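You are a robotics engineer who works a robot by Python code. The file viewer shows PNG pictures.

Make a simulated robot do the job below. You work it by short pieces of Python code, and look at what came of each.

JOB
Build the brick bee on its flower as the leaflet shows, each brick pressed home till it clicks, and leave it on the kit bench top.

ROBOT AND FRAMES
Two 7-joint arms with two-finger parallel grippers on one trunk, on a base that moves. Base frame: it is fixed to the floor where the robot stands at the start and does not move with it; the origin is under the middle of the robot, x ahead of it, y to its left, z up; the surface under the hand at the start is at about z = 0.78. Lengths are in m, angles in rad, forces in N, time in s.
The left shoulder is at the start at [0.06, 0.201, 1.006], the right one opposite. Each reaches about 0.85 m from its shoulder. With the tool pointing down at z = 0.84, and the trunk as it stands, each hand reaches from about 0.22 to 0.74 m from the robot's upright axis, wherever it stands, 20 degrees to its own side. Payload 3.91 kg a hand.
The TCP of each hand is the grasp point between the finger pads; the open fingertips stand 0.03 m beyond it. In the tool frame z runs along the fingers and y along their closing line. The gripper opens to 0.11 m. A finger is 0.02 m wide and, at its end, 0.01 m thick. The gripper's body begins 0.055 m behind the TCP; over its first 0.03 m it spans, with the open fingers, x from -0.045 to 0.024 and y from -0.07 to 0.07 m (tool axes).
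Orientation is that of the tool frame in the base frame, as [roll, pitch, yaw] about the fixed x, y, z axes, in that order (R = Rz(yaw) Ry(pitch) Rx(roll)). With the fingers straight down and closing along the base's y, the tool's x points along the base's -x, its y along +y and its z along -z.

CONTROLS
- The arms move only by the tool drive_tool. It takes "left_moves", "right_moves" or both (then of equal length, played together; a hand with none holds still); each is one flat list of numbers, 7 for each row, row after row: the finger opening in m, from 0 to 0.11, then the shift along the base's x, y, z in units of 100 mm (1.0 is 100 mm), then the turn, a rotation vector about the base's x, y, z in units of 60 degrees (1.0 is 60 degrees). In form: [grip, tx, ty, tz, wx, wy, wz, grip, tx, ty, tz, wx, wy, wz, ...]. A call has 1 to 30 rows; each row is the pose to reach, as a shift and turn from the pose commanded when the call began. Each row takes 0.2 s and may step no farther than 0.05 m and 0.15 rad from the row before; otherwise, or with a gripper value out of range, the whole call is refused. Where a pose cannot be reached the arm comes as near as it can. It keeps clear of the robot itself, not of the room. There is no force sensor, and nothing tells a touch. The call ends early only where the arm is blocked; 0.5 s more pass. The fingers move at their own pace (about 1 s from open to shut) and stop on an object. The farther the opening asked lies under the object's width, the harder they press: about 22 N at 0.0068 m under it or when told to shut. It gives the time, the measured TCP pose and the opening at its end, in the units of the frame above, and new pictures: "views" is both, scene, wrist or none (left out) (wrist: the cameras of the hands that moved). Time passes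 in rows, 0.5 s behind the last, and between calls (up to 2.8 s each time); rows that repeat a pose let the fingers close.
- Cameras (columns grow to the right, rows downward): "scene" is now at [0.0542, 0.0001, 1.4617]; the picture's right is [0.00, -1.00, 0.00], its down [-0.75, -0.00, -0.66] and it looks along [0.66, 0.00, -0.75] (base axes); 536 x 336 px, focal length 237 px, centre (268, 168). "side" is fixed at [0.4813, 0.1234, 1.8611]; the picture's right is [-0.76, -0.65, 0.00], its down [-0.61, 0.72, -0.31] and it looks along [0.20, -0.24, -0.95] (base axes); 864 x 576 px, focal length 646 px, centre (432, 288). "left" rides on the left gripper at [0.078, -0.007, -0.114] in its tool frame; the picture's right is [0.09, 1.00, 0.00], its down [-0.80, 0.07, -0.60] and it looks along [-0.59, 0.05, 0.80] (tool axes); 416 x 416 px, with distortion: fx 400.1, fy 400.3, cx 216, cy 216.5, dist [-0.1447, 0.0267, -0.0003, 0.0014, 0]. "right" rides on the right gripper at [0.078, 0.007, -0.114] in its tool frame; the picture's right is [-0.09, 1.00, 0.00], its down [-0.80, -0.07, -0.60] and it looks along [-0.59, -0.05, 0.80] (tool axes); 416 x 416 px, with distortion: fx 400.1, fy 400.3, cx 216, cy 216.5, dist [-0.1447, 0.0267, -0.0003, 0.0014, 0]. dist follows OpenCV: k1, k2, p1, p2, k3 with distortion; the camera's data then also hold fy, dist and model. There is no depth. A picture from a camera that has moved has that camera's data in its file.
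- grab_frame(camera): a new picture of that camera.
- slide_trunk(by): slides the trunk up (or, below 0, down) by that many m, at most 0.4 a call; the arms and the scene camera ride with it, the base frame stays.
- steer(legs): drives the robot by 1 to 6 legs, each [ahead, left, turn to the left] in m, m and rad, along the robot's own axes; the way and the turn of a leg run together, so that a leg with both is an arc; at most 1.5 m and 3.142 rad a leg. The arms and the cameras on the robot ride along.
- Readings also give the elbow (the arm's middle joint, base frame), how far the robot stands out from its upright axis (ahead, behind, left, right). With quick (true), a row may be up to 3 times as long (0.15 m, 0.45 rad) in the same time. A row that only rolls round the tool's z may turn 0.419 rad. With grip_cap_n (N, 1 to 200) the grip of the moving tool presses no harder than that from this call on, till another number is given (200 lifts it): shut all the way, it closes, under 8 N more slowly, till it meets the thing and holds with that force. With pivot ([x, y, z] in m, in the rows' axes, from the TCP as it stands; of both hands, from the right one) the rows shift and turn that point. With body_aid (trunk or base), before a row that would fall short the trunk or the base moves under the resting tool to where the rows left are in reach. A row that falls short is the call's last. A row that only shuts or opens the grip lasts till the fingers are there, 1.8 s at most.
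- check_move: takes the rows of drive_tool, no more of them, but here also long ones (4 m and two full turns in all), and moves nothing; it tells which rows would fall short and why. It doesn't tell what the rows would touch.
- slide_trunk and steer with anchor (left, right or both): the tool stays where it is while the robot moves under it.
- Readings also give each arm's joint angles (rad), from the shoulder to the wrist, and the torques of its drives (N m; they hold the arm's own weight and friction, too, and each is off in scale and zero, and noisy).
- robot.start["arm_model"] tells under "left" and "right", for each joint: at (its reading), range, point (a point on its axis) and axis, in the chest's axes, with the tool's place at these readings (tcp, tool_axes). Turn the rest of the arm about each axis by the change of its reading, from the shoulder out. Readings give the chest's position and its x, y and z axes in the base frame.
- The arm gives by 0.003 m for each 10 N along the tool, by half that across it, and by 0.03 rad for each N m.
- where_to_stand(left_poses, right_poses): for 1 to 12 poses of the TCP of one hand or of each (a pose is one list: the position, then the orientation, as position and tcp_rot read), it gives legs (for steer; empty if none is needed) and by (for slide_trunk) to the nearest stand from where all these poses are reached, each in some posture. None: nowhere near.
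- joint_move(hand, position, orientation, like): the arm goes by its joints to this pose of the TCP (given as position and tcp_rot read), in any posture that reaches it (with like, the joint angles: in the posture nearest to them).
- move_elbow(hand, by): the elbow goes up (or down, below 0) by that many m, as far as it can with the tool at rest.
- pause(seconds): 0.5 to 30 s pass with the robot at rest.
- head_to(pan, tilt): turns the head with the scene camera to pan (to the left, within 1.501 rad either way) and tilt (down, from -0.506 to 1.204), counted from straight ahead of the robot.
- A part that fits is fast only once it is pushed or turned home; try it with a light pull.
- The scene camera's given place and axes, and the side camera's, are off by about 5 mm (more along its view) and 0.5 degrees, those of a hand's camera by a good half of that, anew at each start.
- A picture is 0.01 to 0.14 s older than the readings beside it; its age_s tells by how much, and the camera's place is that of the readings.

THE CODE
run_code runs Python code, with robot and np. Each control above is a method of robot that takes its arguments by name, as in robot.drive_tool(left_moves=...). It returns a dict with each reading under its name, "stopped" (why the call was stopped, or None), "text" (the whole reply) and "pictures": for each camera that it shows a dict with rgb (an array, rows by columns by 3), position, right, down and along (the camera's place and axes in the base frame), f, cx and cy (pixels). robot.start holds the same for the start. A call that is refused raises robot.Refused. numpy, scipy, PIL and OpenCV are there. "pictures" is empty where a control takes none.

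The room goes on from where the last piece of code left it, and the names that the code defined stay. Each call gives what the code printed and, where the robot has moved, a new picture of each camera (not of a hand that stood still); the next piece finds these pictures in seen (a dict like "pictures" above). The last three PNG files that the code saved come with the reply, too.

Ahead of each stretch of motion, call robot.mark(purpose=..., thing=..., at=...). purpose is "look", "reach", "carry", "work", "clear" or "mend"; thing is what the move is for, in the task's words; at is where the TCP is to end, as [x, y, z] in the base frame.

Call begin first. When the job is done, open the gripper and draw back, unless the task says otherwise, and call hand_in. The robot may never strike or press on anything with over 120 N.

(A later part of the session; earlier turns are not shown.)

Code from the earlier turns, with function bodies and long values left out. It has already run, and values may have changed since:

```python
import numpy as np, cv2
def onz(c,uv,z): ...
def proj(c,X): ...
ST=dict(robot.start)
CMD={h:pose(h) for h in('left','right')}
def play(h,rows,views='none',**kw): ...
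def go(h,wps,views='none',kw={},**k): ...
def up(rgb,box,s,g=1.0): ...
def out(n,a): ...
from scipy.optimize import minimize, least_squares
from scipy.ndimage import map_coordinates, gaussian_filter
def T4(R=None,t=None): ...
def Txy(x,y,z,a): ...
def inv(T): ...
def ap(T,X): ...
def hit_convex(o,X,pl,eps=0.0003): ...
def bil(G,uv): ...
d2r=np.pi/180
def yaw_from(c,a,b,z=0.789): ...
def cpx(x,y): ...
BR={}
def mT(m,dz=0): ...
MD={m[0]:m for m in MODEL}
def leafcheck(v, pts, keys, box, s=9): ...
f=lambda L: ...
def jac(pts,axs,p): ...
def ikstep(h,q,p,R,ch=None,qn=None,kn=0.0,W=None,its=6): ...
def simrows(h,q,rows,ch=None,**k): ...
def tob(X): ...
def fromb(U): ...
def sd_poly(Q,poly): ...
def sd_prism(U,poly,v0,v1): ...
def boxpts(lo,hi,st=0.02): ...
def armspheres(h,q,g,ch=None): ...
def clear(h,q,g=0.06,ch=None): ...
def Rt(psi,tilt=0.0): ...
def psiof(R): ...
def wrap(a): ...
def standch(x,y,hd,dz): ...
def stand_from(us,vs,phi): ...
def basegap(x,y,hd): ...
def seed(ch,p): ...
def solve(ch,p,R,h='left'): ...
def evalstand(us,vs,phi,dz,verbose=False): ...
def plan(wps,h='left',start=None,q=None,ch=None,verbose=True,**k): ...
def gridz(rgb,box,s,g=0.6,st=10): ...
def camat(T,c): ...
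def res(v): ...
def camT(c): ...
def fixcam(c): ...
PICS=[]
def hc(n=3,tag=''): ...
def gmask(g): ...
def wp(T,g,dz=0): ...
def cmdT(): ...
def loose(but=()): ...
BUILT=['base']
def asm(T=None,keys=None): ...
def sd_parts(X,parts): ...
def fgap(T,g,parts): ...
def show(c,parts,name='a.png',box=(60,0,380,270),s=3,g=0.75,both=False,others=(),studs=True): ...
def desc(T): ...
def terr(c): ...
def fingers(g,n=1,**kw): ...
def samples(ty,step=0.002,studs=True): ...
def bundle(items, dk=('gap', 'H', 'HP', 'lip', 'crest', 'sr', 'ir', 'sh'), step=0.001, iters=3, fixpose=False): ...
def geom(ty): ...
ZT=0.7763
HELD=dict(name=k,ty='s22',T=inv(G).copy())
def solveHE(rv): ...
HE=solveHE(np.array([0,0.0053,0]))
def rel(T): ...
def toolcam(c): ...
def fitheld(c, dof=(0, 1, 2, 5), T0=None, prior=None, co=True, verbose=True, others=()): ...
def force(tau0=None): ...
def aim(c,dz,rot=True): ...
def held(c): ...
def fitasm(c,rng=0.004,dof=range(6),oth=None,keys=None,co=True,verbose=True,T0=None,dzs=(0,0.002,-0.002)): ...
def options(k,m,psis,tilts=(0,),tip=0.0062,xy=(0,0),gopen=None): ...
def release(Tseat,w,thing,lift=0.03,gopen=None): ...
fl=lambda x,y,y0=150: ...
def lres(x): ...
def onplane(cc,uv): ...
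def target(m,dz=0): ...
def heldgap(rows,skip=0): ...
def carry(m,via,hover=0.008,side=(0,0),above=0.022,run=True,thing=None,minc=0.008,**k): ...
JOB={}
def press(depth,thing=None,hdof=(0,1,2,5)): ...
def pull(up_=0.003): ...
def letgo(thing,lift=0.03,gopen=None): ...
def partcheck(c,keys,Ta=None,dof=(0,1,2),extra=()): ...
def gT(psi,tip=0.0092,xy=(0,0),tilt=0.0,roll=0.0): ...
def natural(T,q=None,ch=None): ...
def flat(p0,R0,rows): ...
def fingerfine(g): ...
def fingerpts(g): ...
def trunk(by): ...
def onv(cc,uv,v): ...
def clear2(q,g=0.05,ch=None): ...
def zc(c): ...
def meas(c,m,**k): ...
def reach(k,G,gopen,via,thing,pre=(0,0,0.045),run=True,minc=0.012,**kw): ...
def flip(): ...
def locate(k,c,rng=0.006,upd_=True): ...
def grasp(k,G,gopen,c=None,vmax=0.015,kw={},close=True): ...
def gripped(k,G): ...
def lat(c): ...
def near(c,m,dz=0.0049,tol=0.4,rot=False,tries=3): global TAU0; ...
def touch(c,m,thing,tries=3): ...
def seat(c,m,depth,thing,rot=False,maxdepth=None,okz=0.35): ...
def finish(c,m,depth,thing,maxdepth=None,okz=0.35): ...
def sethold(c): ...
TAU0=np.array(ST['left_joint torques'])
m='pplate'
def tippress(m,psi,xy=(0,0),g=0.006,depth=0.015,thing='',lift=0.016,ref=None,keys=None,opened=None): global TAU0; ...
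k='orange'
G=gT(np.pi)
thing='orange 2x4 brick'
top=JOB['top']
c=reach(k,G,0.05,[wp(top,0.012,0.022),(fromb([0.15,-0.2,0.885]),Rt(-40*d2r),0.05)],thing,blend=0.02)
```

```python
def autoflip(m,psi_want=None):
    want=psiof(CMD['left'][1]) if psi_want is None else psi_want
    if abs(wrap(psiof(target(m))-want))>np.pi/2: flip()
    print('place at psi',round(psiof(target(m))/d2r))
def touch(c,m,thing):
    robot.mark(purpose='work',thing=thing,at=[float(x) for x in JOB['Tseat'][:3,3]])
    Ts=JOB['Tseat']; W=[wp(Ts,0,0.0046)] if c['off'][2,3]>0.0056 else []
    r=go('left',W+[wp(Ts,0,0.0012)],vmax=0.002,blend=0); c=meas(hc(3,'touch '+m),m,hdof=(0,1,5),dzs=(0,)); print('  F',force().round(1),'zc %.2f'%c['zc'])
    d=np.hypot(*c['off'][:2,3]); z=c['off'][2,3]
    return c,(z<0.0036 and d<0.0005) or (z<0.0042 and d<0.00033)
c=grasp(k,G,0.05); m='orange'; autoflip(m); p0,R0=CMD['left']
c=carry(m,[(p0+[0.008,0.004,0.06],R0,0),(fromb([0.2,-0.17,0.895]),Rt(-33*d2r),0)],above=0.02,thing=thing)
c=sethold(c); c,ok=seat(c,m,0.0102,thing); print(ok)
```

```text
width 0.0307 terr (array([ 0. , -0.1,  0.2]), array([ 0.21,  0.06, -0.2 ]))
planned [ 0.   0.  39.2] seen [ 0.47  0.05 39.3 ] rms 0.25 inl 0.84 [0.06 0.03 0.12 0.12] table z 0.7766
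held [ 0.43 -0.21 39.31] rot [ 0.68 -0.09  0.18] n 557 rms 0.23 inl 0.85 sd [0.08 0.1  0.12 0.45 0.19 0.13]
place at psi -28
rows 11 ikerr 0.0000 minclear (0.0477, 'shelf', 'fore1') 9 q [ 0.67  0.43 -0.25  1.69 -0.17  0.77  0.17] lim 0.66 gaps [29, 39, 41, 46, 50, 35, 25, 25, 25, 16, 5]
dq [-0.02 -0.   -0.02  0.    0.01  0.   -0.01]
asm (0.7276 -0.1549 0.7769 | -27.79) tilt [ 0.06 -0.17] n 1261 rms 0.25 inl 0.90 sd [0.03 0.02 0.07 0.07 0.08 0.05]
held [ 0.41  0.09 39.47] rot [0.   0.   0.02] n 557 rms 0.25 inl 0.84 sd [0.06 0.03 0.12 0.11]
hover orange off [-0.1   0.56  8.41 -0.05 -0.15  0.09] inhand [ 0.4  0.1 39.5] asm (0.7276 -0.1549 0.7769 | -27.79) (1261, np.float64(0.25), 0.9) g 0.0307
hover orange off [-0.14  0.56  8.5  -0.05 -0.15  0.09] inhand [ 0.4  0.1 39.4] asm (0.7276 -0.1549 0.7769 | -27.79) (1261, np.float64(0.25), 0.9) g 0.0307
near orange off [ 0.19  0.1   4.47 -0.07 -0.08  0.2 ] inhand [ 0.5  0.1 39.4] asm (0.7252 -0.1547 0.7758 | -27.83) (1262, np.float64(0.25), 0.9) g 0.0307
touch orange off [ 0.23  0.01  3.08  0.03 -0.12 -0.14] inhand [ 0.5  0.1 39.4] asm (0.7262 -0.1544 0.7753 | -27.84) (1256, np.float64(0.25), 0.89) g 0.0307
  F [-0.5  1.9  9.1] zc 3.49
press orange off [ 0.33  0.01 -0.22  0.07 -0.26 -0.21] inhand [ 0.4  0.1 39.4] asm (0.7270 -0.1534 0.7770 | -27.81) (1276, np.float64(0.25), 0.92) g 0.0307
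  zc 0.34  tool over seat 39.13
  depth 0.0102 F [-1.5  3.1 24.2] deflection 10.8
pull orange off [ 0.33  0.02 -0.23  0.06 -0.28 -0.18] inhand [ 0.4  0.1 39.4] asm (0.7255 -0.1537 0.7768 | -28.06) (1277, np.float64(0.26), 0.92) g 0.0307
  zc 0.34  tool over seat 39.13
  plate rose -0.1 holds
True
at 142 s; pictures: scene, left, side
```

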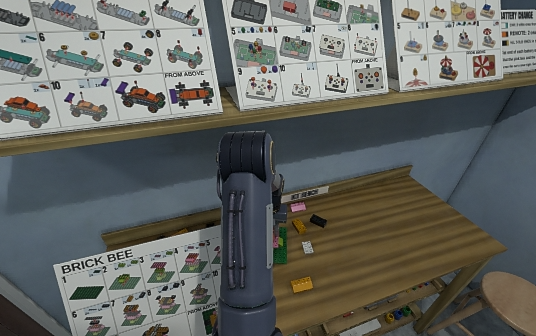

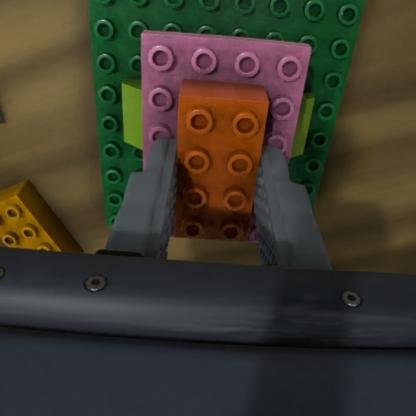

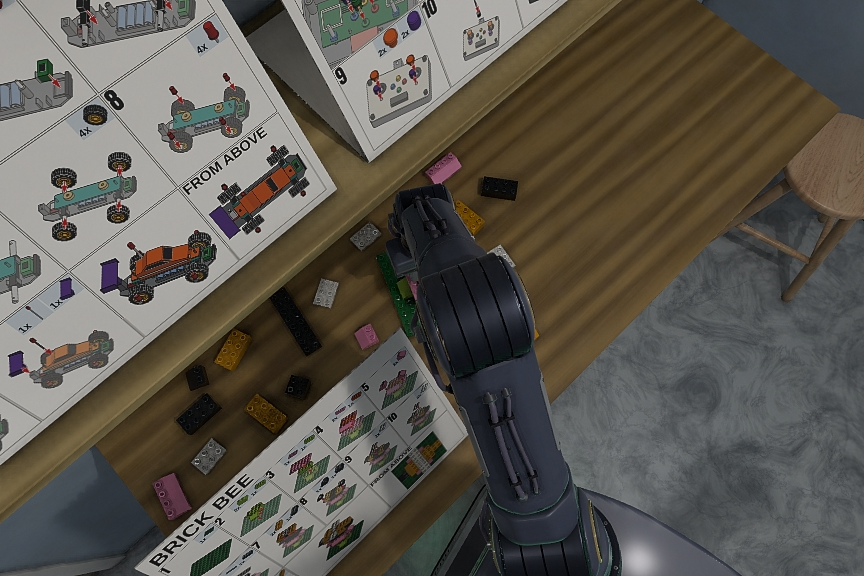

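```python
def lifted(cp,c):
    # how far the camera rose over the bench, from the shift of the bench's texture between two pictures
    def gray(x): g=np.log(np.asarray(x['rgb'],np.float32).mean(2)+10); return g-gaussian_filter(g,8)
    A,B_=gray(cp),gray(c); yy,xx=np.mgrid[4:270:2,4:412:2]; uv=np.c_[xx.ravel(),yy.ravel()]+0.5
    X=onz(cp,uv,ZT); parts=asm(cp['Ta'])+[(HELD['ty'],cp['Tb'])]; ok=~cp['mask'][yy.ravel(),xx.ravel()]; o=cp['position']
    for ty,T in parts: ok&=~hit_convex(ap(inv(T),o),ap(inv(T),X),geom(ty)[2],-0.008)
    X=X[ok]; a=bil(A[...,None],uv[ok])[:,0]; best=[]
    def f(v): b=bil(B_[...,None],proj(cp,X-v*1e-3))[:,0]; return -np.corrcoef(a,b)[0,1]
    for dz in np.arange(-1,6,0.5): best.append((f(np.array([0,0,dz])),dz))
    s=minimize(f,[0,0,min(best)[1]],method='Nelder-Mead',options=dict(xatol=0.03,fatol=1e-5,initial_simplex=np.array([[0,0,0],[.5,0,0],[0,.5,0],[0,0,.5]])+[0,0,min(best)[1]])); return s.x.round(1),round(-s.fun,2)
print(lifted(PICS[-2],PICS[-1]))
def pull(up_=0.0035):
    m=JOB['m']; cp=JOB['press']; Ts=JOB['Tseat'].copy(); slip=cp['Th'][2,3]-HELD['T'][2,3]; Ts[2,3]+=slip if abs(slip)>0.0006 else 0; JOB['Trel']=Ts
    r=go('left',[wp(Ts,0,up_)],vmax=0.008); HELD['T']=cp['Th']; c=meas(hc(2,'pull '+m),m,like=cp,dzs=(0,-0.0015,-0.003),rng=0.003)
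    JOB['held']=abs(c['off'][2,3]-cp['off'][2,3])<0.0007; print('  hand rose over the bench',lifted(cp,c),'holds' if JOB['held'] else 'LOOSE?'); return c
k='pinkslope4_R'; BR[k][1][:2,3]+=[-0.003,0.001]
for tl in (0,5,8,12):
    T=BR[k][1]@gT(90*d2r,0.0092,(0,0.0025),tl*d2r); q,e=natural(T); T2=BR['green'][1]@mT(MD['petalB'])@gT(90*d2r,0.0092,(0,0.0025),tl*d2r); q2,e2=natural(T2)
    print(tl,'e %.3f'%e,clear2(q,0.082),q.round(2),fgap(T,0.082,loose([k])),'|',clear2(q2,0.075),fgap(T2,0.064,asm(keys=BUILT+['orange'])))
```

```text
(array([-1.2, -0.4,  2.5]), np.float64(0.98))
0 e 0.000 ['69 elbow', '151 elbow', '12 wrist'] [ 0.68  1.21 -0.28  0.34  0.    1.35  0.56] 9.4 | ['76 fore2', '42 fore1', '117 hand'] 1.7
5 e 0.000 ['90 elbow', '119 elbow', '23 hand'] [ 0.62  1.11 -0.31  0.58 -0.03  1.16  0.59] 9.2 | ['69 fore2', '40 fore1', '113 hand'] 2.4
8 e 0.000 ['101 upper', '108 elbow', '25 finger'] [ 0.59  1.07 -0.33  0.68 -0.05  1.06  0.61] 9.0 | ['66 fore2', '39 fore1', '110 hand'] 2.9
12 e 0.000 ['113 upper', '97 elbow', '25 finger'] [ 0.55  1.03 -0.37  0.79 -0.08  0.94  0.65] 8.9 | ['64 fore2', '37 fore1', '106 hand'] 3.2
at 142 s; pictures: none, as the robot has not moved
```

```python
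letgo(thing,lift=0.03); thing='long pink slope brick'
G=gT(90*d2r,0.0085,(0,0.0025),6*d2r)
c=reach(k,G,0.080,[(fromb([0.36,-0.22,0.893]),Rt(-17*d2r,0.05),0.075)],thing,pre=(-0.004,0,0.045))
if c:
    locate('pink2_R',c); show(c,loose(),box=(0,0,416,280),s=2.5)
```

```text
rows 7 ikerr 0.0000 minclear (0.0286, 'wall', 'hand') at 6 end (0.0286, 'wall', 'hand') q [ 0.58  1.02 -0.31  0.64 -0.06  1.18  0.6 ] lim 0.61 j 4
finger gaps [11, 10, 27, 48, 40, 30, 26]
rows 5 ikerr 0.0000 minclear (0.0246, 'wall', 'hand') at 4 end (0.0246, 'wall', 'hand') q [ 0.62  1.1  -0.3   0.61 -0.05  1.12  0.6 ] lim 0.58 j 4
at grasp ['92 elbow', '115 elbow', '24 hand'] fgap 10.1
dq [ 0.01 -0.    0.03 -0.   -0.03  0.01  0.  ] chest z 1.045
(array([ 1.2, -0.2, -2.2]), array([ 0.23,  0.28, -0.08]))
pinkslope4_R moved [-1.1  0.4] -0.6 (0.8427 -0.3451 0.7763 | -98.26) n 338 rms 0.21 inl 0.93 | z free (0.8429 -0.3451 0.7759 | -98.25) 0.17 0.93 sdz 0.09
rows 5 ikerr 0.0000 minclear (0.0255, 'wall', 'hand') at 4 end (0.0255, 'wall', 'hand') q [ 0.62  1.09 -0.28  0.63 -0.08  1.12  0.6 ] lim 0.59 j 4
at grasp ['91 elbow', '113 elbow', '25 hand'] fgap 9.7
pink2_R moved [-3.8  1. ] 0.7 (0.8459 -0.2661 0.7763 | 75.95) n 201 rms 0.28 inl 0.85 | z free (0.8462 -0.2659 0.7757 | 75.94) 0.21 0.87 sdz 0.30
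at 146 s; pictures: scene, left, side, a.png
```

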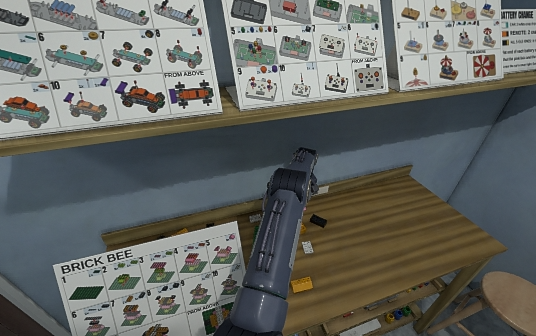

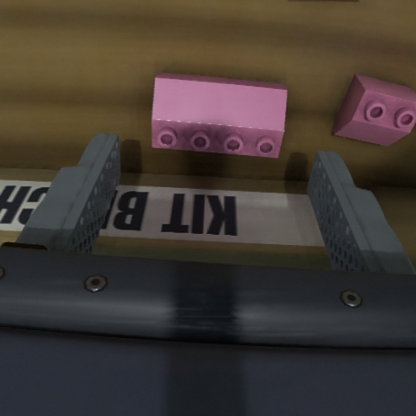

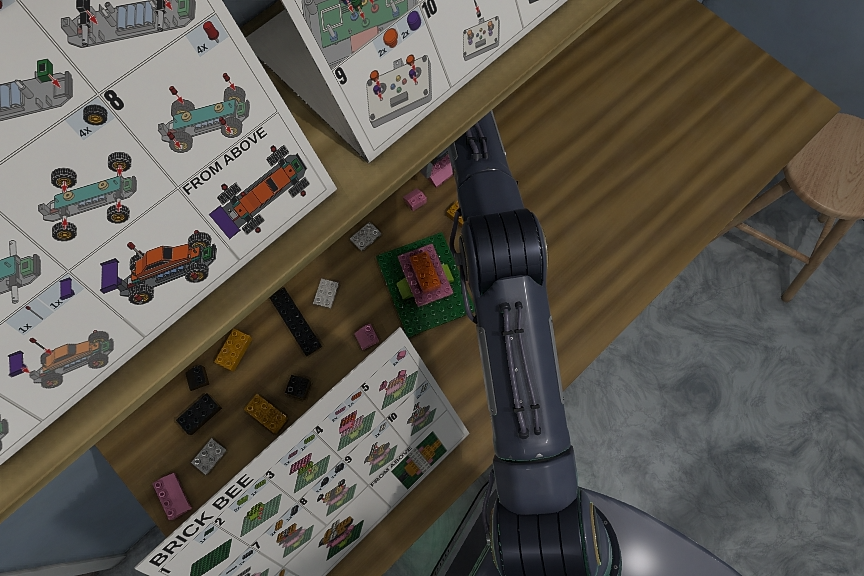

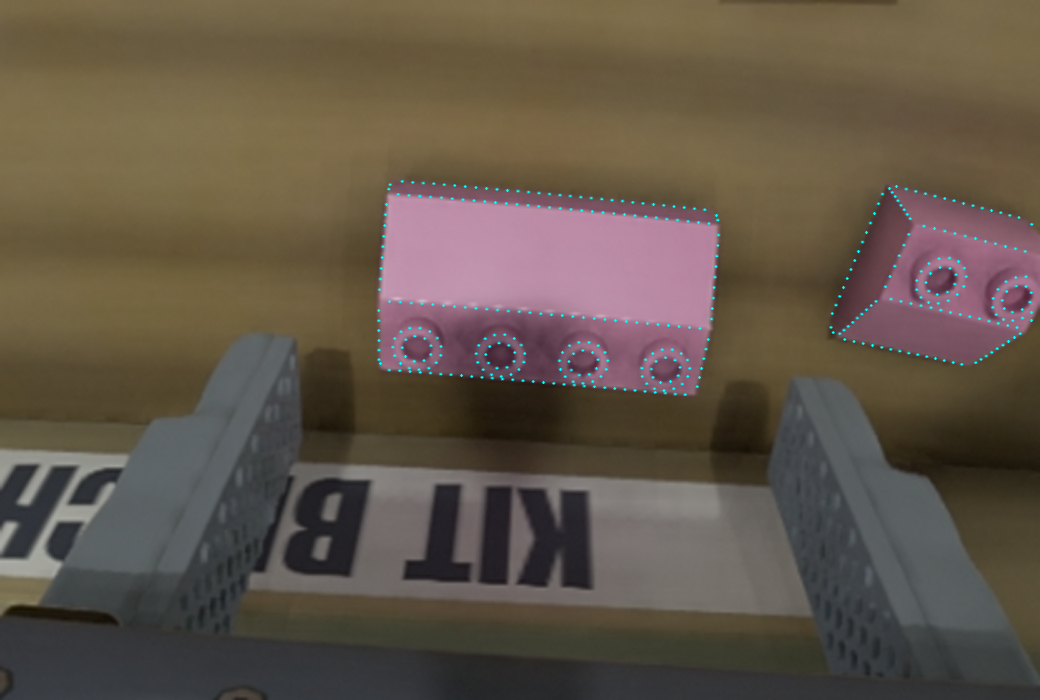

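```python
G=gT(90*d2r,0.0085,(0,0.003),6*d2r)
c=grasp(k,G,0.080); m='petalB'; p0,R0=CMD['left']
c=carry(m,[(p0+[-0.012,0.004,0.06],R0,0),(fromb([0.35,-0.17,0.905]),Rt(-75*d2r,0.1),0)],side=(0,0.0045),above=0.028,thing=thing,wmax=0.14)
if c: c=sethold(c); fitheld(c,dof=range(6)); show(c,asm(c['Ta'])+[(HELD['ty'],c['Tb'])],box=(0,0,416,280),s=3)
```

```text
width 0.0626 terr (array([ 0.4, -1.2, -0.7]), array([ 0.22,  0.22, -0.14]))
planned [ 4.  -0.  39.1] seen [ 3.5   0.07 39.78] rms 0.22 inl 0.84 [0.06 0.04 0.12 0.09] table z 0.7768
held [ 3.23  0.1  39.91] rot [-0.13 -1.17 -0.04] n 438 rms 0.24 inl 0.92 sd [0.08 0.09 0.12 0.65 0.4  0.36]
rows 18 ikerr 0.0000 minclear (0.0285, 'shelf', 'fore1') 10 q [ 1.12  0.4   0.15  1.68 -0.2   0.79 -1.51] lim 0.64 gaps [19, 33, 41, 44, 47, 51, 49, 35, 32, 24, 19, 15, 14, 14, 14, 13, 5, 5]
dq [-0.02 -0.   -0.02  0.    0.01  0.   -0.  ]
asm (0.7262 -0.1557 0.7767 | -28.04) tilt [-0.24 -0.27] n 1599 rms 0.22 inl 0.86 sd [0.02 0.03 0.07 0.12 0.07 0.04]
held [ 3.8  -0.   39.37] rot [0.   0.   0.04] n 435 rms 0.22 inl 0.77 sd [0.06 0.04 0.12 0.11]
hover petalB off [-0.81 -7.59  8.02  0.19 -0.29  0.33] inhand [ 3.8 -0.  39.4] asm (0.7262 -0.1557 0.7767 | -28.04) (1599, np.float64(0.22), 0.86) g 0.0626
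hover petalB off [-0.84 -7.43  7.84  0.16 -0.3   0.3 ] inhand [ 3.7  0.  39.6] asm (0.7262 -0.1557 0.7767 | -28.04) (1600, np.float64(0.22), 0.86) g 0.0626
held [ 3.88 -0.01 39.37] rot [0.07 0.48 0.04] n 435 rms 0.21 inl 0.80 sd [0.08 0.08 0.12 0.58 0.43 0.34]
at 153 s; pictures: scene, left, side, a.png
```

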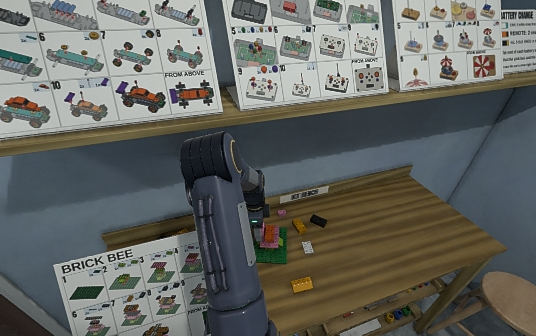

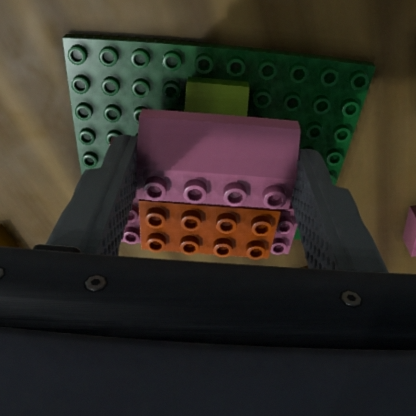

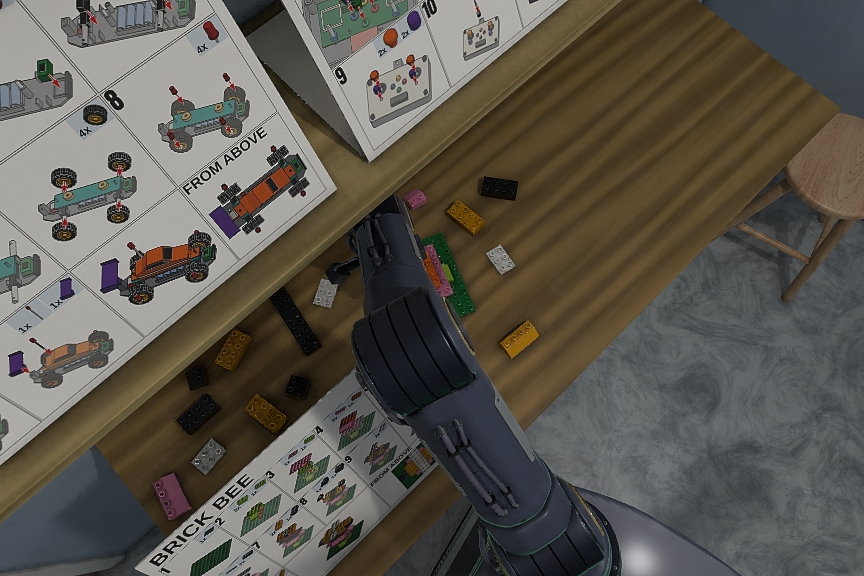

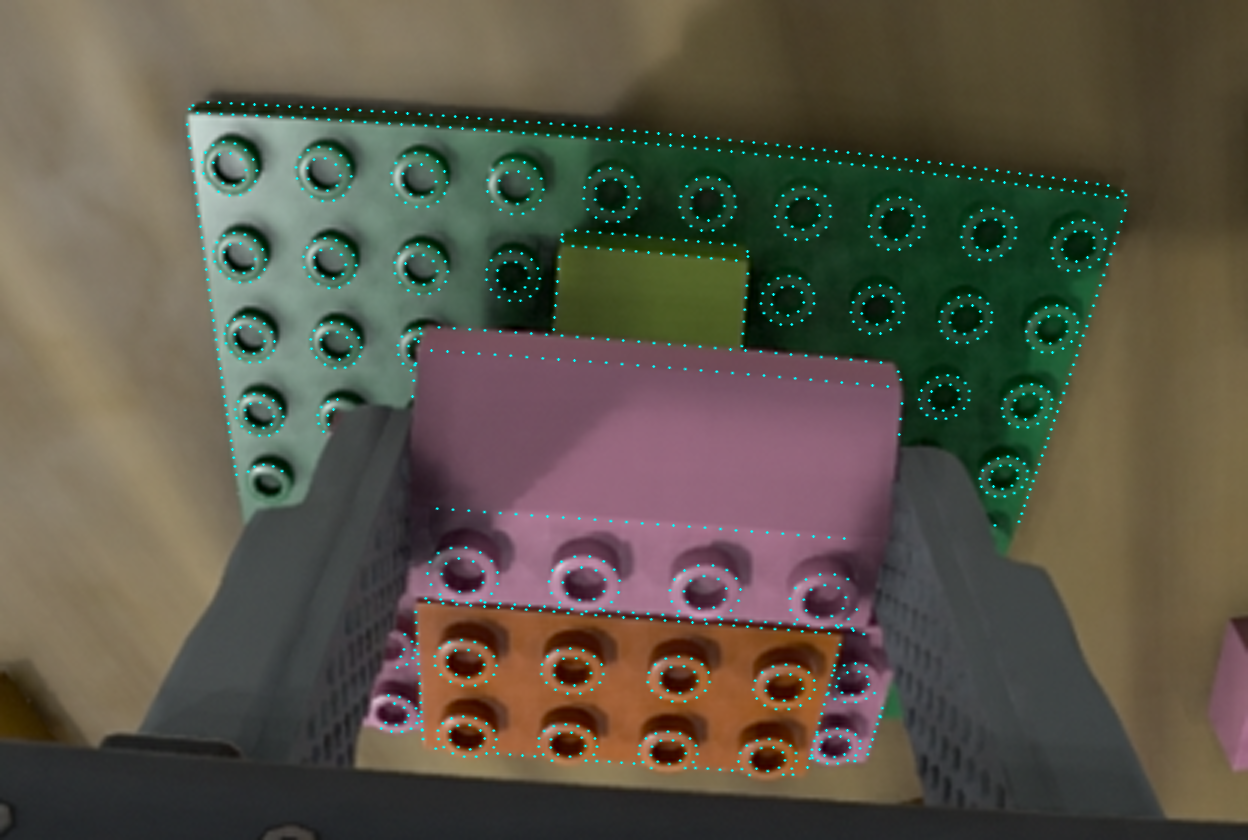

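```python
c,ok=seat(c,m,0.0075,thing); print(ok)
out('a.png',up(c['rgb'],(100,70,340,270),4,0.7))
```

```text
near petalB off [-0.08  0.02  4.89  0.   -0.37 -0.09] inhand [ 3.7  0.  39.6] asm (0.7266 -0.1542 0.7761 | -28.09) (1683, np.float64(0.23), 0.87) g 0.0626
touch petalB off [ 0.   -0.33  3.3   0.08 -0.23 -0.03] inhand [ 3.7  0.  39.6] asm (0.7259 -0.1546 0.7752 | -28.16) (1657, np.float64(0.23), 0.87) g 0.0626
  F [-0.1 -0.4  6.1] zc 2.84
press petalB off [ 0.01 -0.18 -0.03 -0.2  -0.12 -0.04] inhand [ 3.7  0.  39.7] asm (0.7261 -0.1554 0.7762 | -28.11) (1614, np.float64(0.23), 0.84) g 0.0626
  zc -0.29  tool over seat 39.80
  depth 0.0075 F [-1.1  1.4 16.8] deflection 7.0
pull petalB off [ 0.01 -0.16  0.01 -0.28 -0.11 -0.03] inhand [ 3.7  0.  39.7] asm (0.7267 -0.1560 0.7794 | -28.09) (1615, np.float64(0.24), 0.87) g 0.0626
  zc -0.22  tool over seat 39.85
  hand rose over the bench (array([-0.7,  0.3,  2.8]), np.float64(0.95)) holds
True
at 157 s; pictures: scene, left, side, a.png
```

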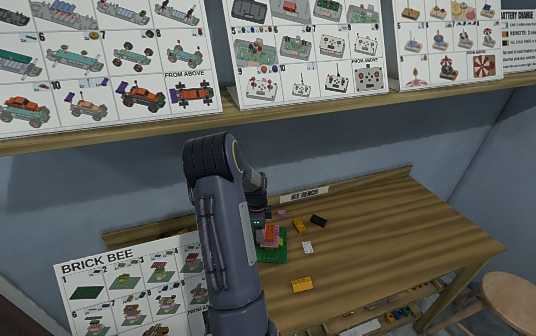

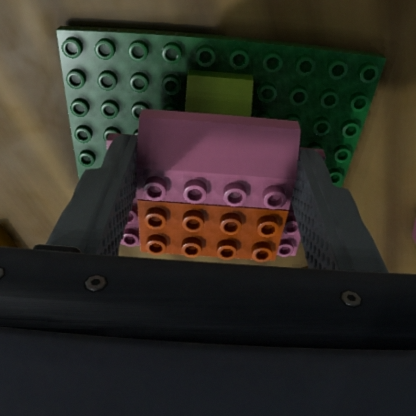

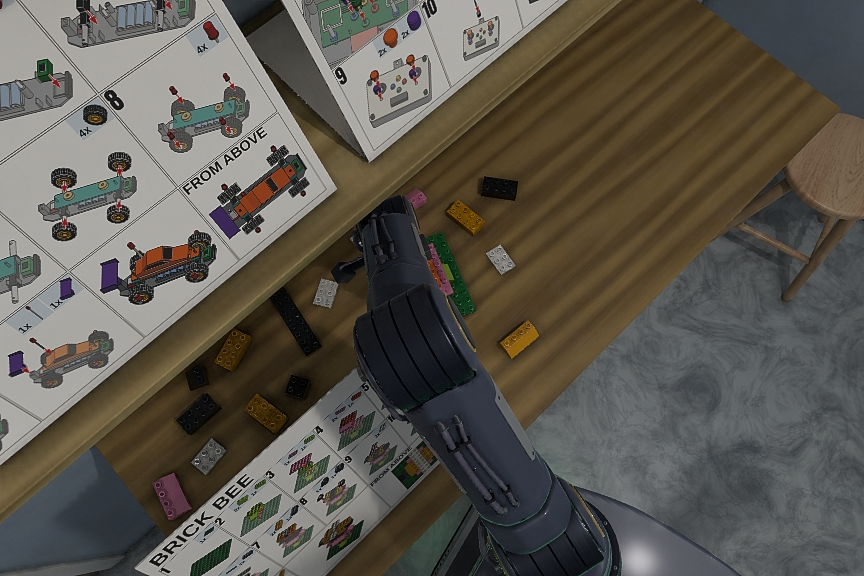

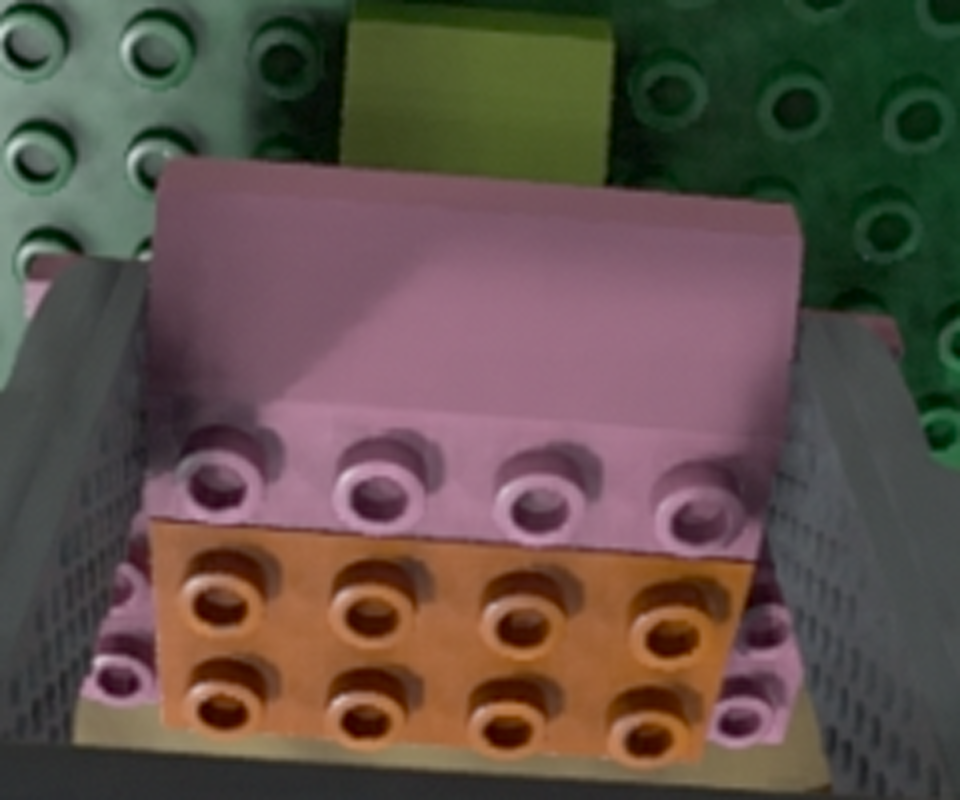

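```python
letgo(thing,lift=0.03); thing='second long pink slope brick'; k='pinkslope4_L'
G=gT(-90*d2r,0.0092,(0,0.003))
c=reach(k,G,0.080,[(fromb([0.345,0.0,0.895]),Rt(-114*d2r,0.03),0.078),(fromb([0.335,0.33,0.875]),Rt(-110*d2r),0.08)],thing,pre=(0.004,0,0.045))
```

```text
rows 15 ikerr 0.0000 minclear (0.0283, 'shelf', 'fore1') at 2 end (0.042, 'leaflet', 'fore2') q [ 2.1   0.69  0.03  1.13  0.17  1.02 -2.6 ] lim 0.15 j 1
finger gaps [16, 40, 61, 59, 57, 55, 52, 50, 48, 46, 43, 40, 34, 29, 27]
rows 5 ikerr 0.0000 minclear (0.0085, 'foot', 'finger') at 4 end (0.0085, 'foot', 'finger') q [ 2.09  0.76  0.04  1.14  0.17  0.93 -2.6 ] lim 0.16 j 1
at grasp ['13 fore2', '72 elbow', '100 hand'] fgap 28.9
dq [ 0.02  0.01  0.03 -0.01 -0.02  0.01  0.01] chest z 1.0448
(array([ 1.2,  2.5, -0.7]), array([-0.05,  0.39, -0.16]))
pinkslope4_L moved [0.7 0.3] -0.0 (0.8010 0.3751 0.7763 | -18.43) n 352 rms 0.25 inl 0.89 | z free (0.8009 0.3750 0.7759 | -18.44) 0.19 0.88 sdz 0.12
rows 5 ikerr 0.0000 minclear (0.0091, 'foot', 'finger') at 4 end (0.0091, 'foot', 'finger') q [ 2.1   0.76  0.06  1.14  0.15  0.94 -2.59] lim 0.14 j 1
at grasp ['13 fore2', '74 elbow', '100 hand'] fgap 29.6
at 162 s; pictures: scene, left, side
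```

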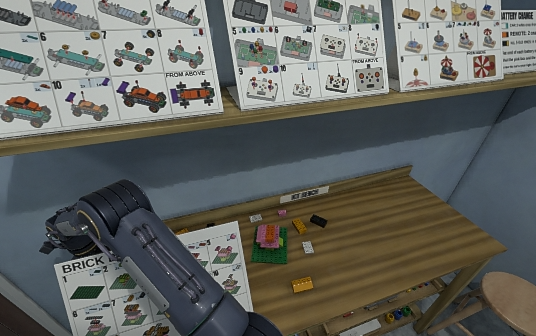

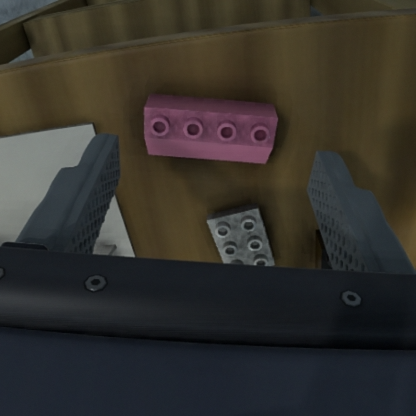

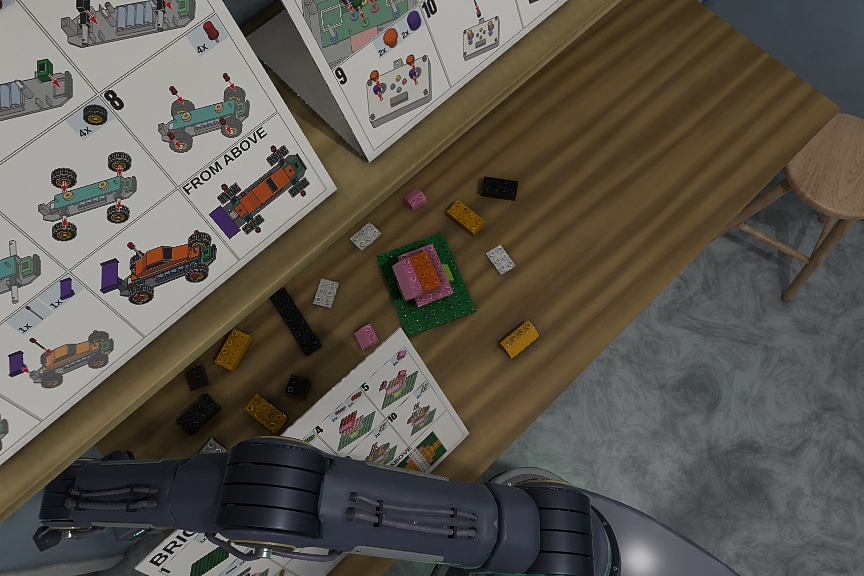

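```python
locate('white_L',c)
c=grasp(k,G,0.080); m='petalA'; p0,R0=CMD['left']
c=carry(m,[(p0+[0.01,-0.004,0.05],R0,0),(fromb([0.345,0.05,0.905]),Rt(-113*d2r),0),(fromb([0.32,-0.07,0.908]),Rt(-117*d2r),0)],side=(0,-0.0065),above=0.031,thing=thing,vmax=0.04)
if c: c=sethold(c); fitheld(c,dof=range(6)); show(c,asm(c['Ta'])+[(HELD['ty'],c['Tb'])],box=(0,0,416,280),s=2.5)
```

```text
white_L moved [0.7 0.4] 0.2 (0.8026 0.2968 0.7763 | -86.49) n 247 rms 0.28 inl 0.91 | z free (0.8026 0.2971 0.7767 | -86.55) 0.24 0.92 sdz 0.41
width 0.0627 terr (array([0.7, 0.5, 1.4]), array([-0.11,  0.11, -0.2 ]))
planned [-3.  -0.  39.2] seen [-2.68  0.1  39.97] rms 0.18 inl 0.83 [0.05 0.03 0.1  0.09] table z 0.7773
held [-2.59  0.11 39.86] rot [-0.07  0.25 -0.03] n 442 rms 0.16 inl 0.84 sd [0.05 0.04 0.09 0.21 0.11 0.13]
rows 18 ikerr 0.0000 minclear (0.0282, 'leaflet', 'fore2') 0 q [ 0.87  0.45  0.13  1.67 -0.43  0.82 -1.12] lim 0.15 gaps [24, 40, 32, 37, 41, 45, 49, 54, 58, 62, 66, 67, 44, 18, 17, 17, 7, 5]
dq [ 0.01 -0.    0.01  0.01  0.01 -0.   -0.  ]
asm (0.7257 -0.1554 0.7762 | -28.28) tilt [0.03 0.05] n 1419 rms 0.26 inl 0.79 sd [0.02 0.03 0.06 0.06 0.05 0.04]
held [-2.62  0.13 39.91] rot [0. 0. 0.] n 443 rms 0.24 inl 0.74 sd [0.08 0.04 0.15 0.14]
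hover petalA off [ 0.72 -7.45  7.8  -0.27  0.2   0.34] inhand [-2.6  0.1 39.9] asm (0.7257 -0.1554 0.7762 | -28.28) (1419, np.float64(0.26), 0.79) g 0.0627
hover petalA off [ 0.73 -7.47  7.77 -0.27  0.2   0.34] inhand [-2.6  0.1 39.9] asm (0.7257 -0.1554 0.7762 | -28.28) (1418, np.float64(0.26), 0.79) g 0.0627
held [-2.03 -0.17 38.99] rot [0.39 0.7  0.17] n 441 rms 0.22 inl 0.78 sd [0.1  0.08 0.16 0.35 0.16 0.21]
at 169 s; pictures: scene, left, side, a.png
```

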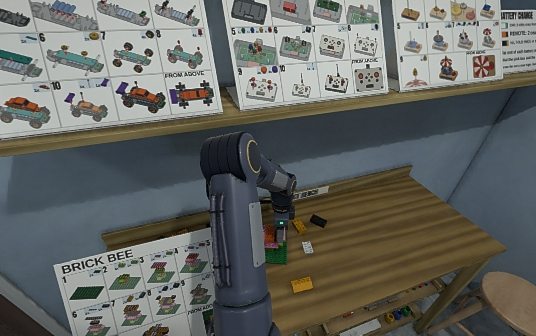

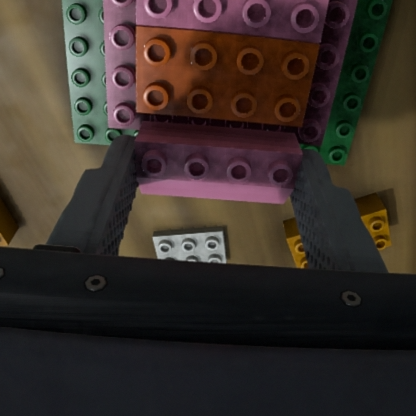

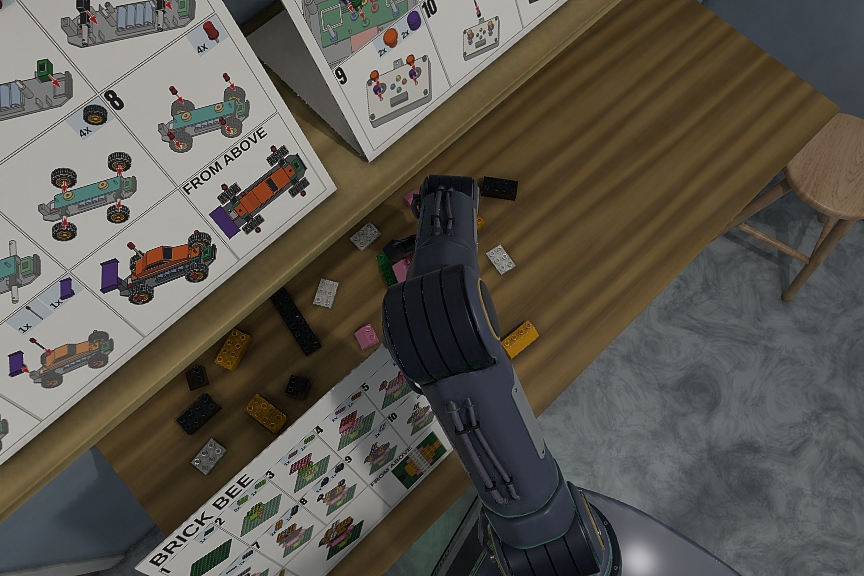

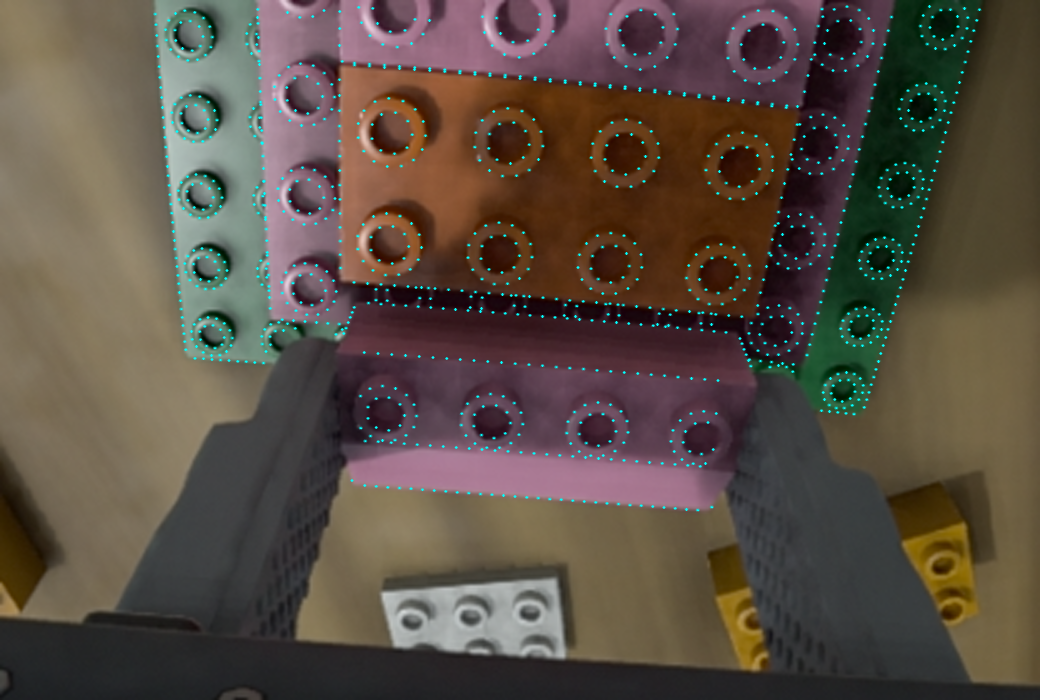

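```python
c,ok=seat(c,m,0.0078,thing); print(ok)
out('a.png',up(c['rgb'],(100,30,340,230),4,0.7))
for k_,pss in (('pinkslope2_L',(90,-90)),('pink2_R',(-90,))):
    for ps in pss:
        T=BR[k_][1]@gT(ps*d2r); q,e=natural(T); print(k_,ps,'W %.0f e %.3f'%(psiof(T)/d2r,e),clear2(q),q.round(2),fgap(T,0.048,loose([k_])+asm()))
```

```text
near petalA off [ 0.2   0.02  5.07  0.35  0.32 -0.05] inhand [-2.7  0.1 39.9] asm (0.7255 -0.1547 0.7776 | -28.30) (1415, np.float64(0.26), 0.79) g 0.0627
touch petalA off [-0.04 -0.46  2.96  0.48  0.23 -0.1 ] inhand [-2.8  0.1 39.9] asm (0.7280 -0.1531 0.7769 | -28.28) (1403, np.float64(0.26), 0.79) g 0.0627
  F [0.8 1.3 3.6] zc 3.75
press petalA off [ 0.19 -1.88 -3.21  0.08  0.02 -0.12] inhand [-4.3  0.3 42.4] asm (0.7288 -0.1536 0.7768 | -28.24) (1380, np.float64(0.28), 0.78) g 0.0627
  zc -0.01  tool over seat 39.24
  depth 0.0078 F [ 0.1  2.5 15.3] deflection 7.2
pull petalA off [ 0.21 -1.91 -3.19 -0.16  0.06 -0.12] inhand [-4.3  0.4 42.4] asm (0.7281 -0.1540 0.7839 | -28.20) (1382, np.float64(0.27), 0.77) g 0.0627
  zc 0.03  tool over seat 39.24
  hand rose over the bench (array([-0.1, -0.7,  7.8]), np.float64(0.93)) holds
True
pinkslope2_L 90 W -112 e 0.000 ['14 fore2', '49 fore1', '116 hand'] [ 1.3   0.44  0.1   1.84 -0.31  0.55 -1.51] 39.6
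pinkslope2_L -90 W 68 e 0.000 ['13 fore2', '54 fore1', '116 hand'] [ 0.79  0.5  -0.56  1.84  0.29  0.55  1.14] 39.6
pink2_R -90 W -14 e 0.000 ['82 upper', '79 elbow', '21 hand'] [ 0.74  0.96 -0.22  0.84 -0.05  1.09  0.37] 41.0
at 174 s; pictures: scene, left, side, a.png
```

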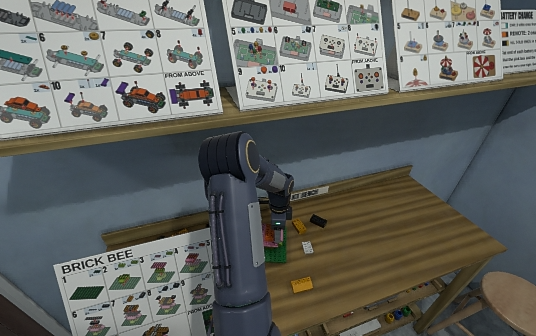

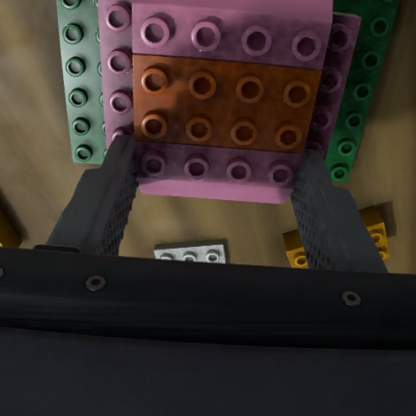

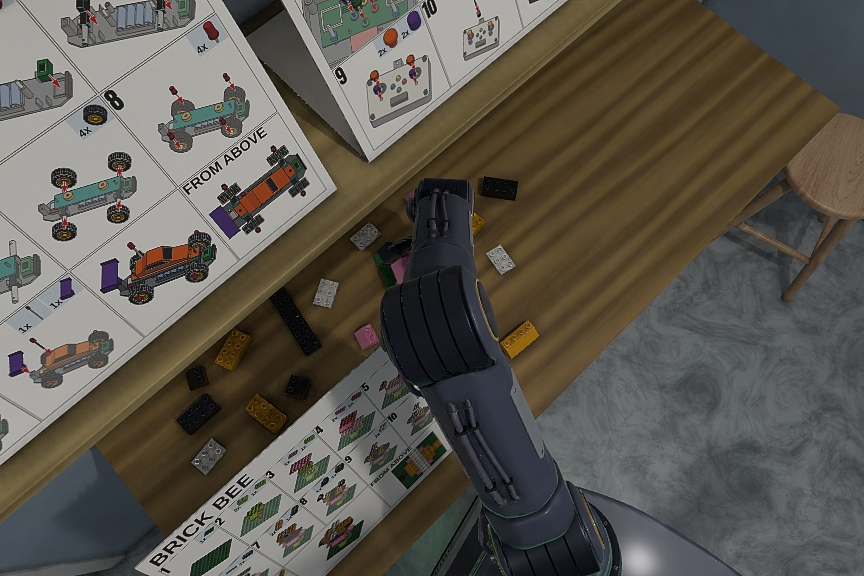

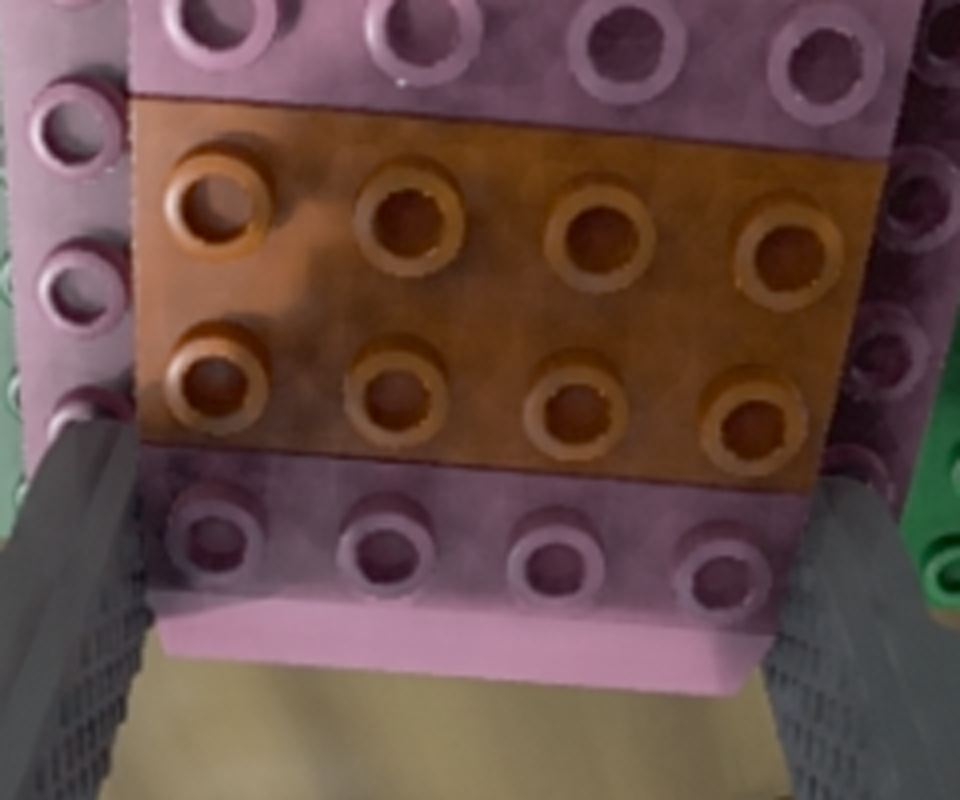

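```python
def press(depth,thing=None):
    m=JOB['m']; Ts=JOB['Tseat']; robot.mark(purpose='work',thing=thing or HELD['name'],at=[float(x) for x in Ts[:3,3]]); c0=PICS[-1]
    r=go('left',[wp(Ts,0,-depth)],vmax=0.004); c=meas(hc(3,'press '+m),m,hdof=(0,1,5),dzs=(0,))
    dx=c['Th'][0,3]-HELD['T'][0,3]; c['slip']=0.0
    if dx<-0.00025:   # the brick looks moved along the view: it has slid up between the fingers
        o=HE[:3,3]; P_=ap(HELD['T'],[0,0,0.012]); s=dx*(P_-o)[2]/(o-P_)[0]; c['slip']=s; print('  slid in the fingers by %.1f mm'%(s*1e3))
        HELD['T']=T4(None,[0,0,s])@HELD['T']; Ts[2,3]+=s; c=meas(c,m,hdof=(0,1,5),dzs=(0,))
    JOB['press']=c; t=JOB.get('touch')
    print('  depth',depth,'F',force().round(1),'travel since touch %.2f'%((t['off'][2,3]-c['off'][2,3])*1e3 if t is not None else 0)); return c
_touch0=touch
def touch(c,m,thing):
    c,ok=_touch0(c,m,thing); JOB['touch']=c; return c,ok
def pull(up_=0.0035):
    m=JOB['m']; cp=JOB['press']; Ts=JOB['Tseat'].copy()
    r=go('left',[wp(Ts,0,up_)],vmax=0.008); c=meas(hc(2,'pull '+m),m,like=cp,dzs=(0,-0.0015,-0.003),rng=0.003); v,q=lifted(cp,c)
    Ts[2,3]+=np.clip(up_-v[2]*1e-3,-0.002,0.0005) if q>0.8 else -0.0003; JOB['Trel']=Ts
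    JOB['held']=abs(c['off'][2,3]-cp['off'][2,3])<0.0007; print('  hand rose over the bench',v,q,'holds' if JOB['held'] else 'LOOSE?'); return c
JOB['Trel']=JOB['Tseat'].copy(); JOB['Trel'][2,3]-=0.0016
letgo(thing,lift=0.034); print(desc(BR['green'][1])); thing='small pink slope brick'; k='pinkslope2_L'
G=gT(90*d2r,0.0092,(0,0.0025))
c=reach(k,G,0.05,[(fromb([0.305,-0.04,0.905]),Rt(-115*d2r),0.056)],thing,pre=(0.003,0,0.045))
```

```text
(0.7272 -0.1545 0.7763 | -28.26)
rows 6 ikerr 0.0000 minclear (0.0338, 'leaflet', 'hand') at 3 end (0.0351, 'rib1', 'hand') q [ 1.27  0.33  0.07  1.83 -0.24  0.66 -1.56] lim 0.82 j 4
finger gaps [16, 18, 29, 38, 35, 27]
rows 5 ikerr 0.0000 minclear (0.0047, 'foot', 'finger') at 4 end (0.0047, 'foot', 'finger') q [ 1.26  0.44  0.05  1.84 -0.27  0.55 -1.53] lim 0.81 j 4
at grasp ['13 fore2', '49 fore1', '117 hand'] fgap 40.8
dq [-0.01 -0.01 -0.02  0.01  0.02  0.   -0.01] chest z 1.0466
(array([-0.5,  0.4, -0. ]), array([-0.05,  0.22,  0.2 ]))
pinkslope2_L moved [-0.2 -1. ] -0.1 (0.7383 -0.0153 0.7763 | 157.51) n 195 rms 0.25 inl 0.83 | z free (0.7383 -0.0153 0.7764 | 157.51) 0.20 0.83 sdz 0.21
rows 5 ikerr 0.0000 minclear (0.0046, 'foot', 'finger') at 4 end (0.0046, 'foot', 'finger') q [ 1.24  0.44  0.03  1.84 -0.26  0.54 -1.54] lim 0.81 j 4
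at grasp ['13 fore2', '49 fore1', '117 hand'] fgap 41.4
at 178 s; pictures: scene, left, side
```

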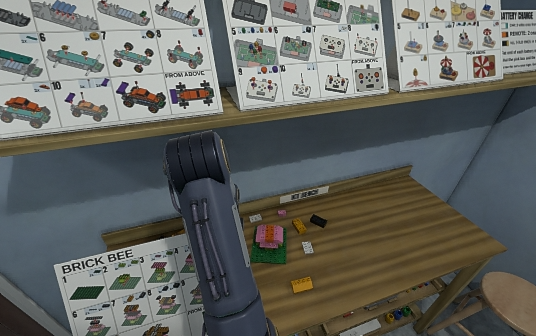

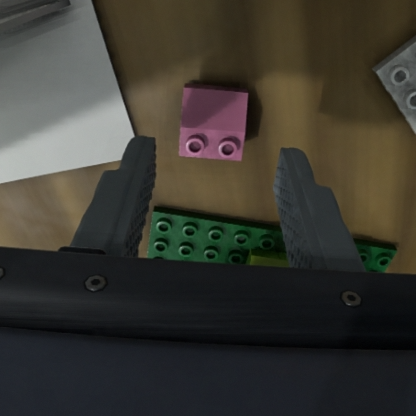

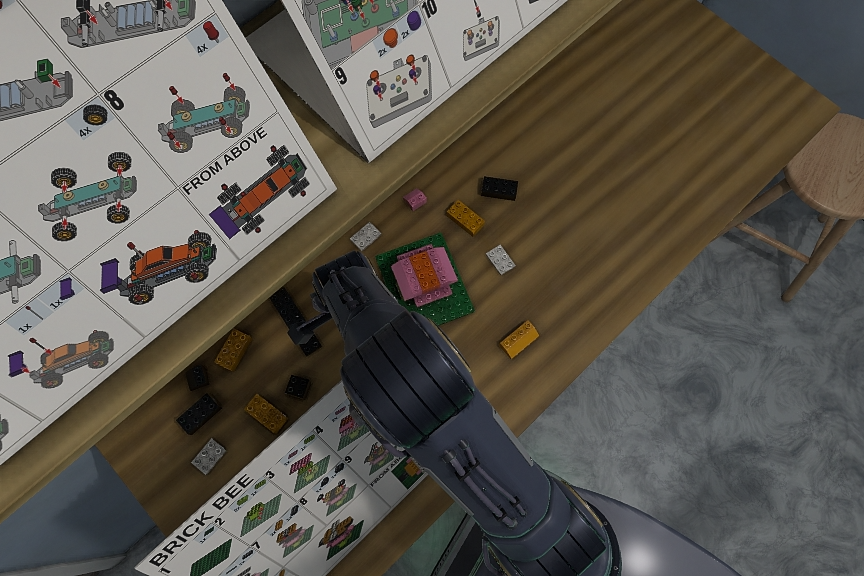

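```python
c=grasp(k,G,0.048); m='petalC'; p0,R0=CMD['left']
via=[(p0+[0.006,-0.003,0.05],R0,0),(fromb([0.305,-0.05,0.905]),Rt(-100*d2r),0),(fromb([0.275,-0.105,0.91]),Rt(-55*d2r),0)]
c=carry(m,via,side=(-0.005,0),above=0.032,thing=thing,wmax=0.14,minc=0.015)
if c: c=sethold(c); fitheld(c,dof=range(6)); show(c,asm(c['Ta'])+[(HELD['ty'],c['Tb'])],box=(0,0,416,280),s=2.5)
```

```text
width 0.0309 terr (array([0.3, 0.9, 0.2]), array([ 0.15,  0.16, -0.17]))
planned [ 2.5 -0.  39.2] seen [ 2.24  0.08 39.32] rms 0.20 inl 0.83 [0.09 0.04 0.16 0.22] table z 0.7765
held [ 2.22  0.18 39.31] rot [-0.38 -0.16 -0.24] n 235 rms 0.20 inl 0.83 sd [0.1  0.16 0.16 1.01 0.54 0.66]
rows 15 ikerr 0.0000 minclear (0.0077, 'leaflet', 'hand') 7 q [ 0.71  0.33 -0.18  1.88 -0.27  0.68  0.27] lim 0.77 gaps [46, 45, 33, 27, 16, 17, 18, 19, 20, 20, 19, 18, 17, 5, 5]
NOT RUN
at 180 s; pictures: scene, left, side
```

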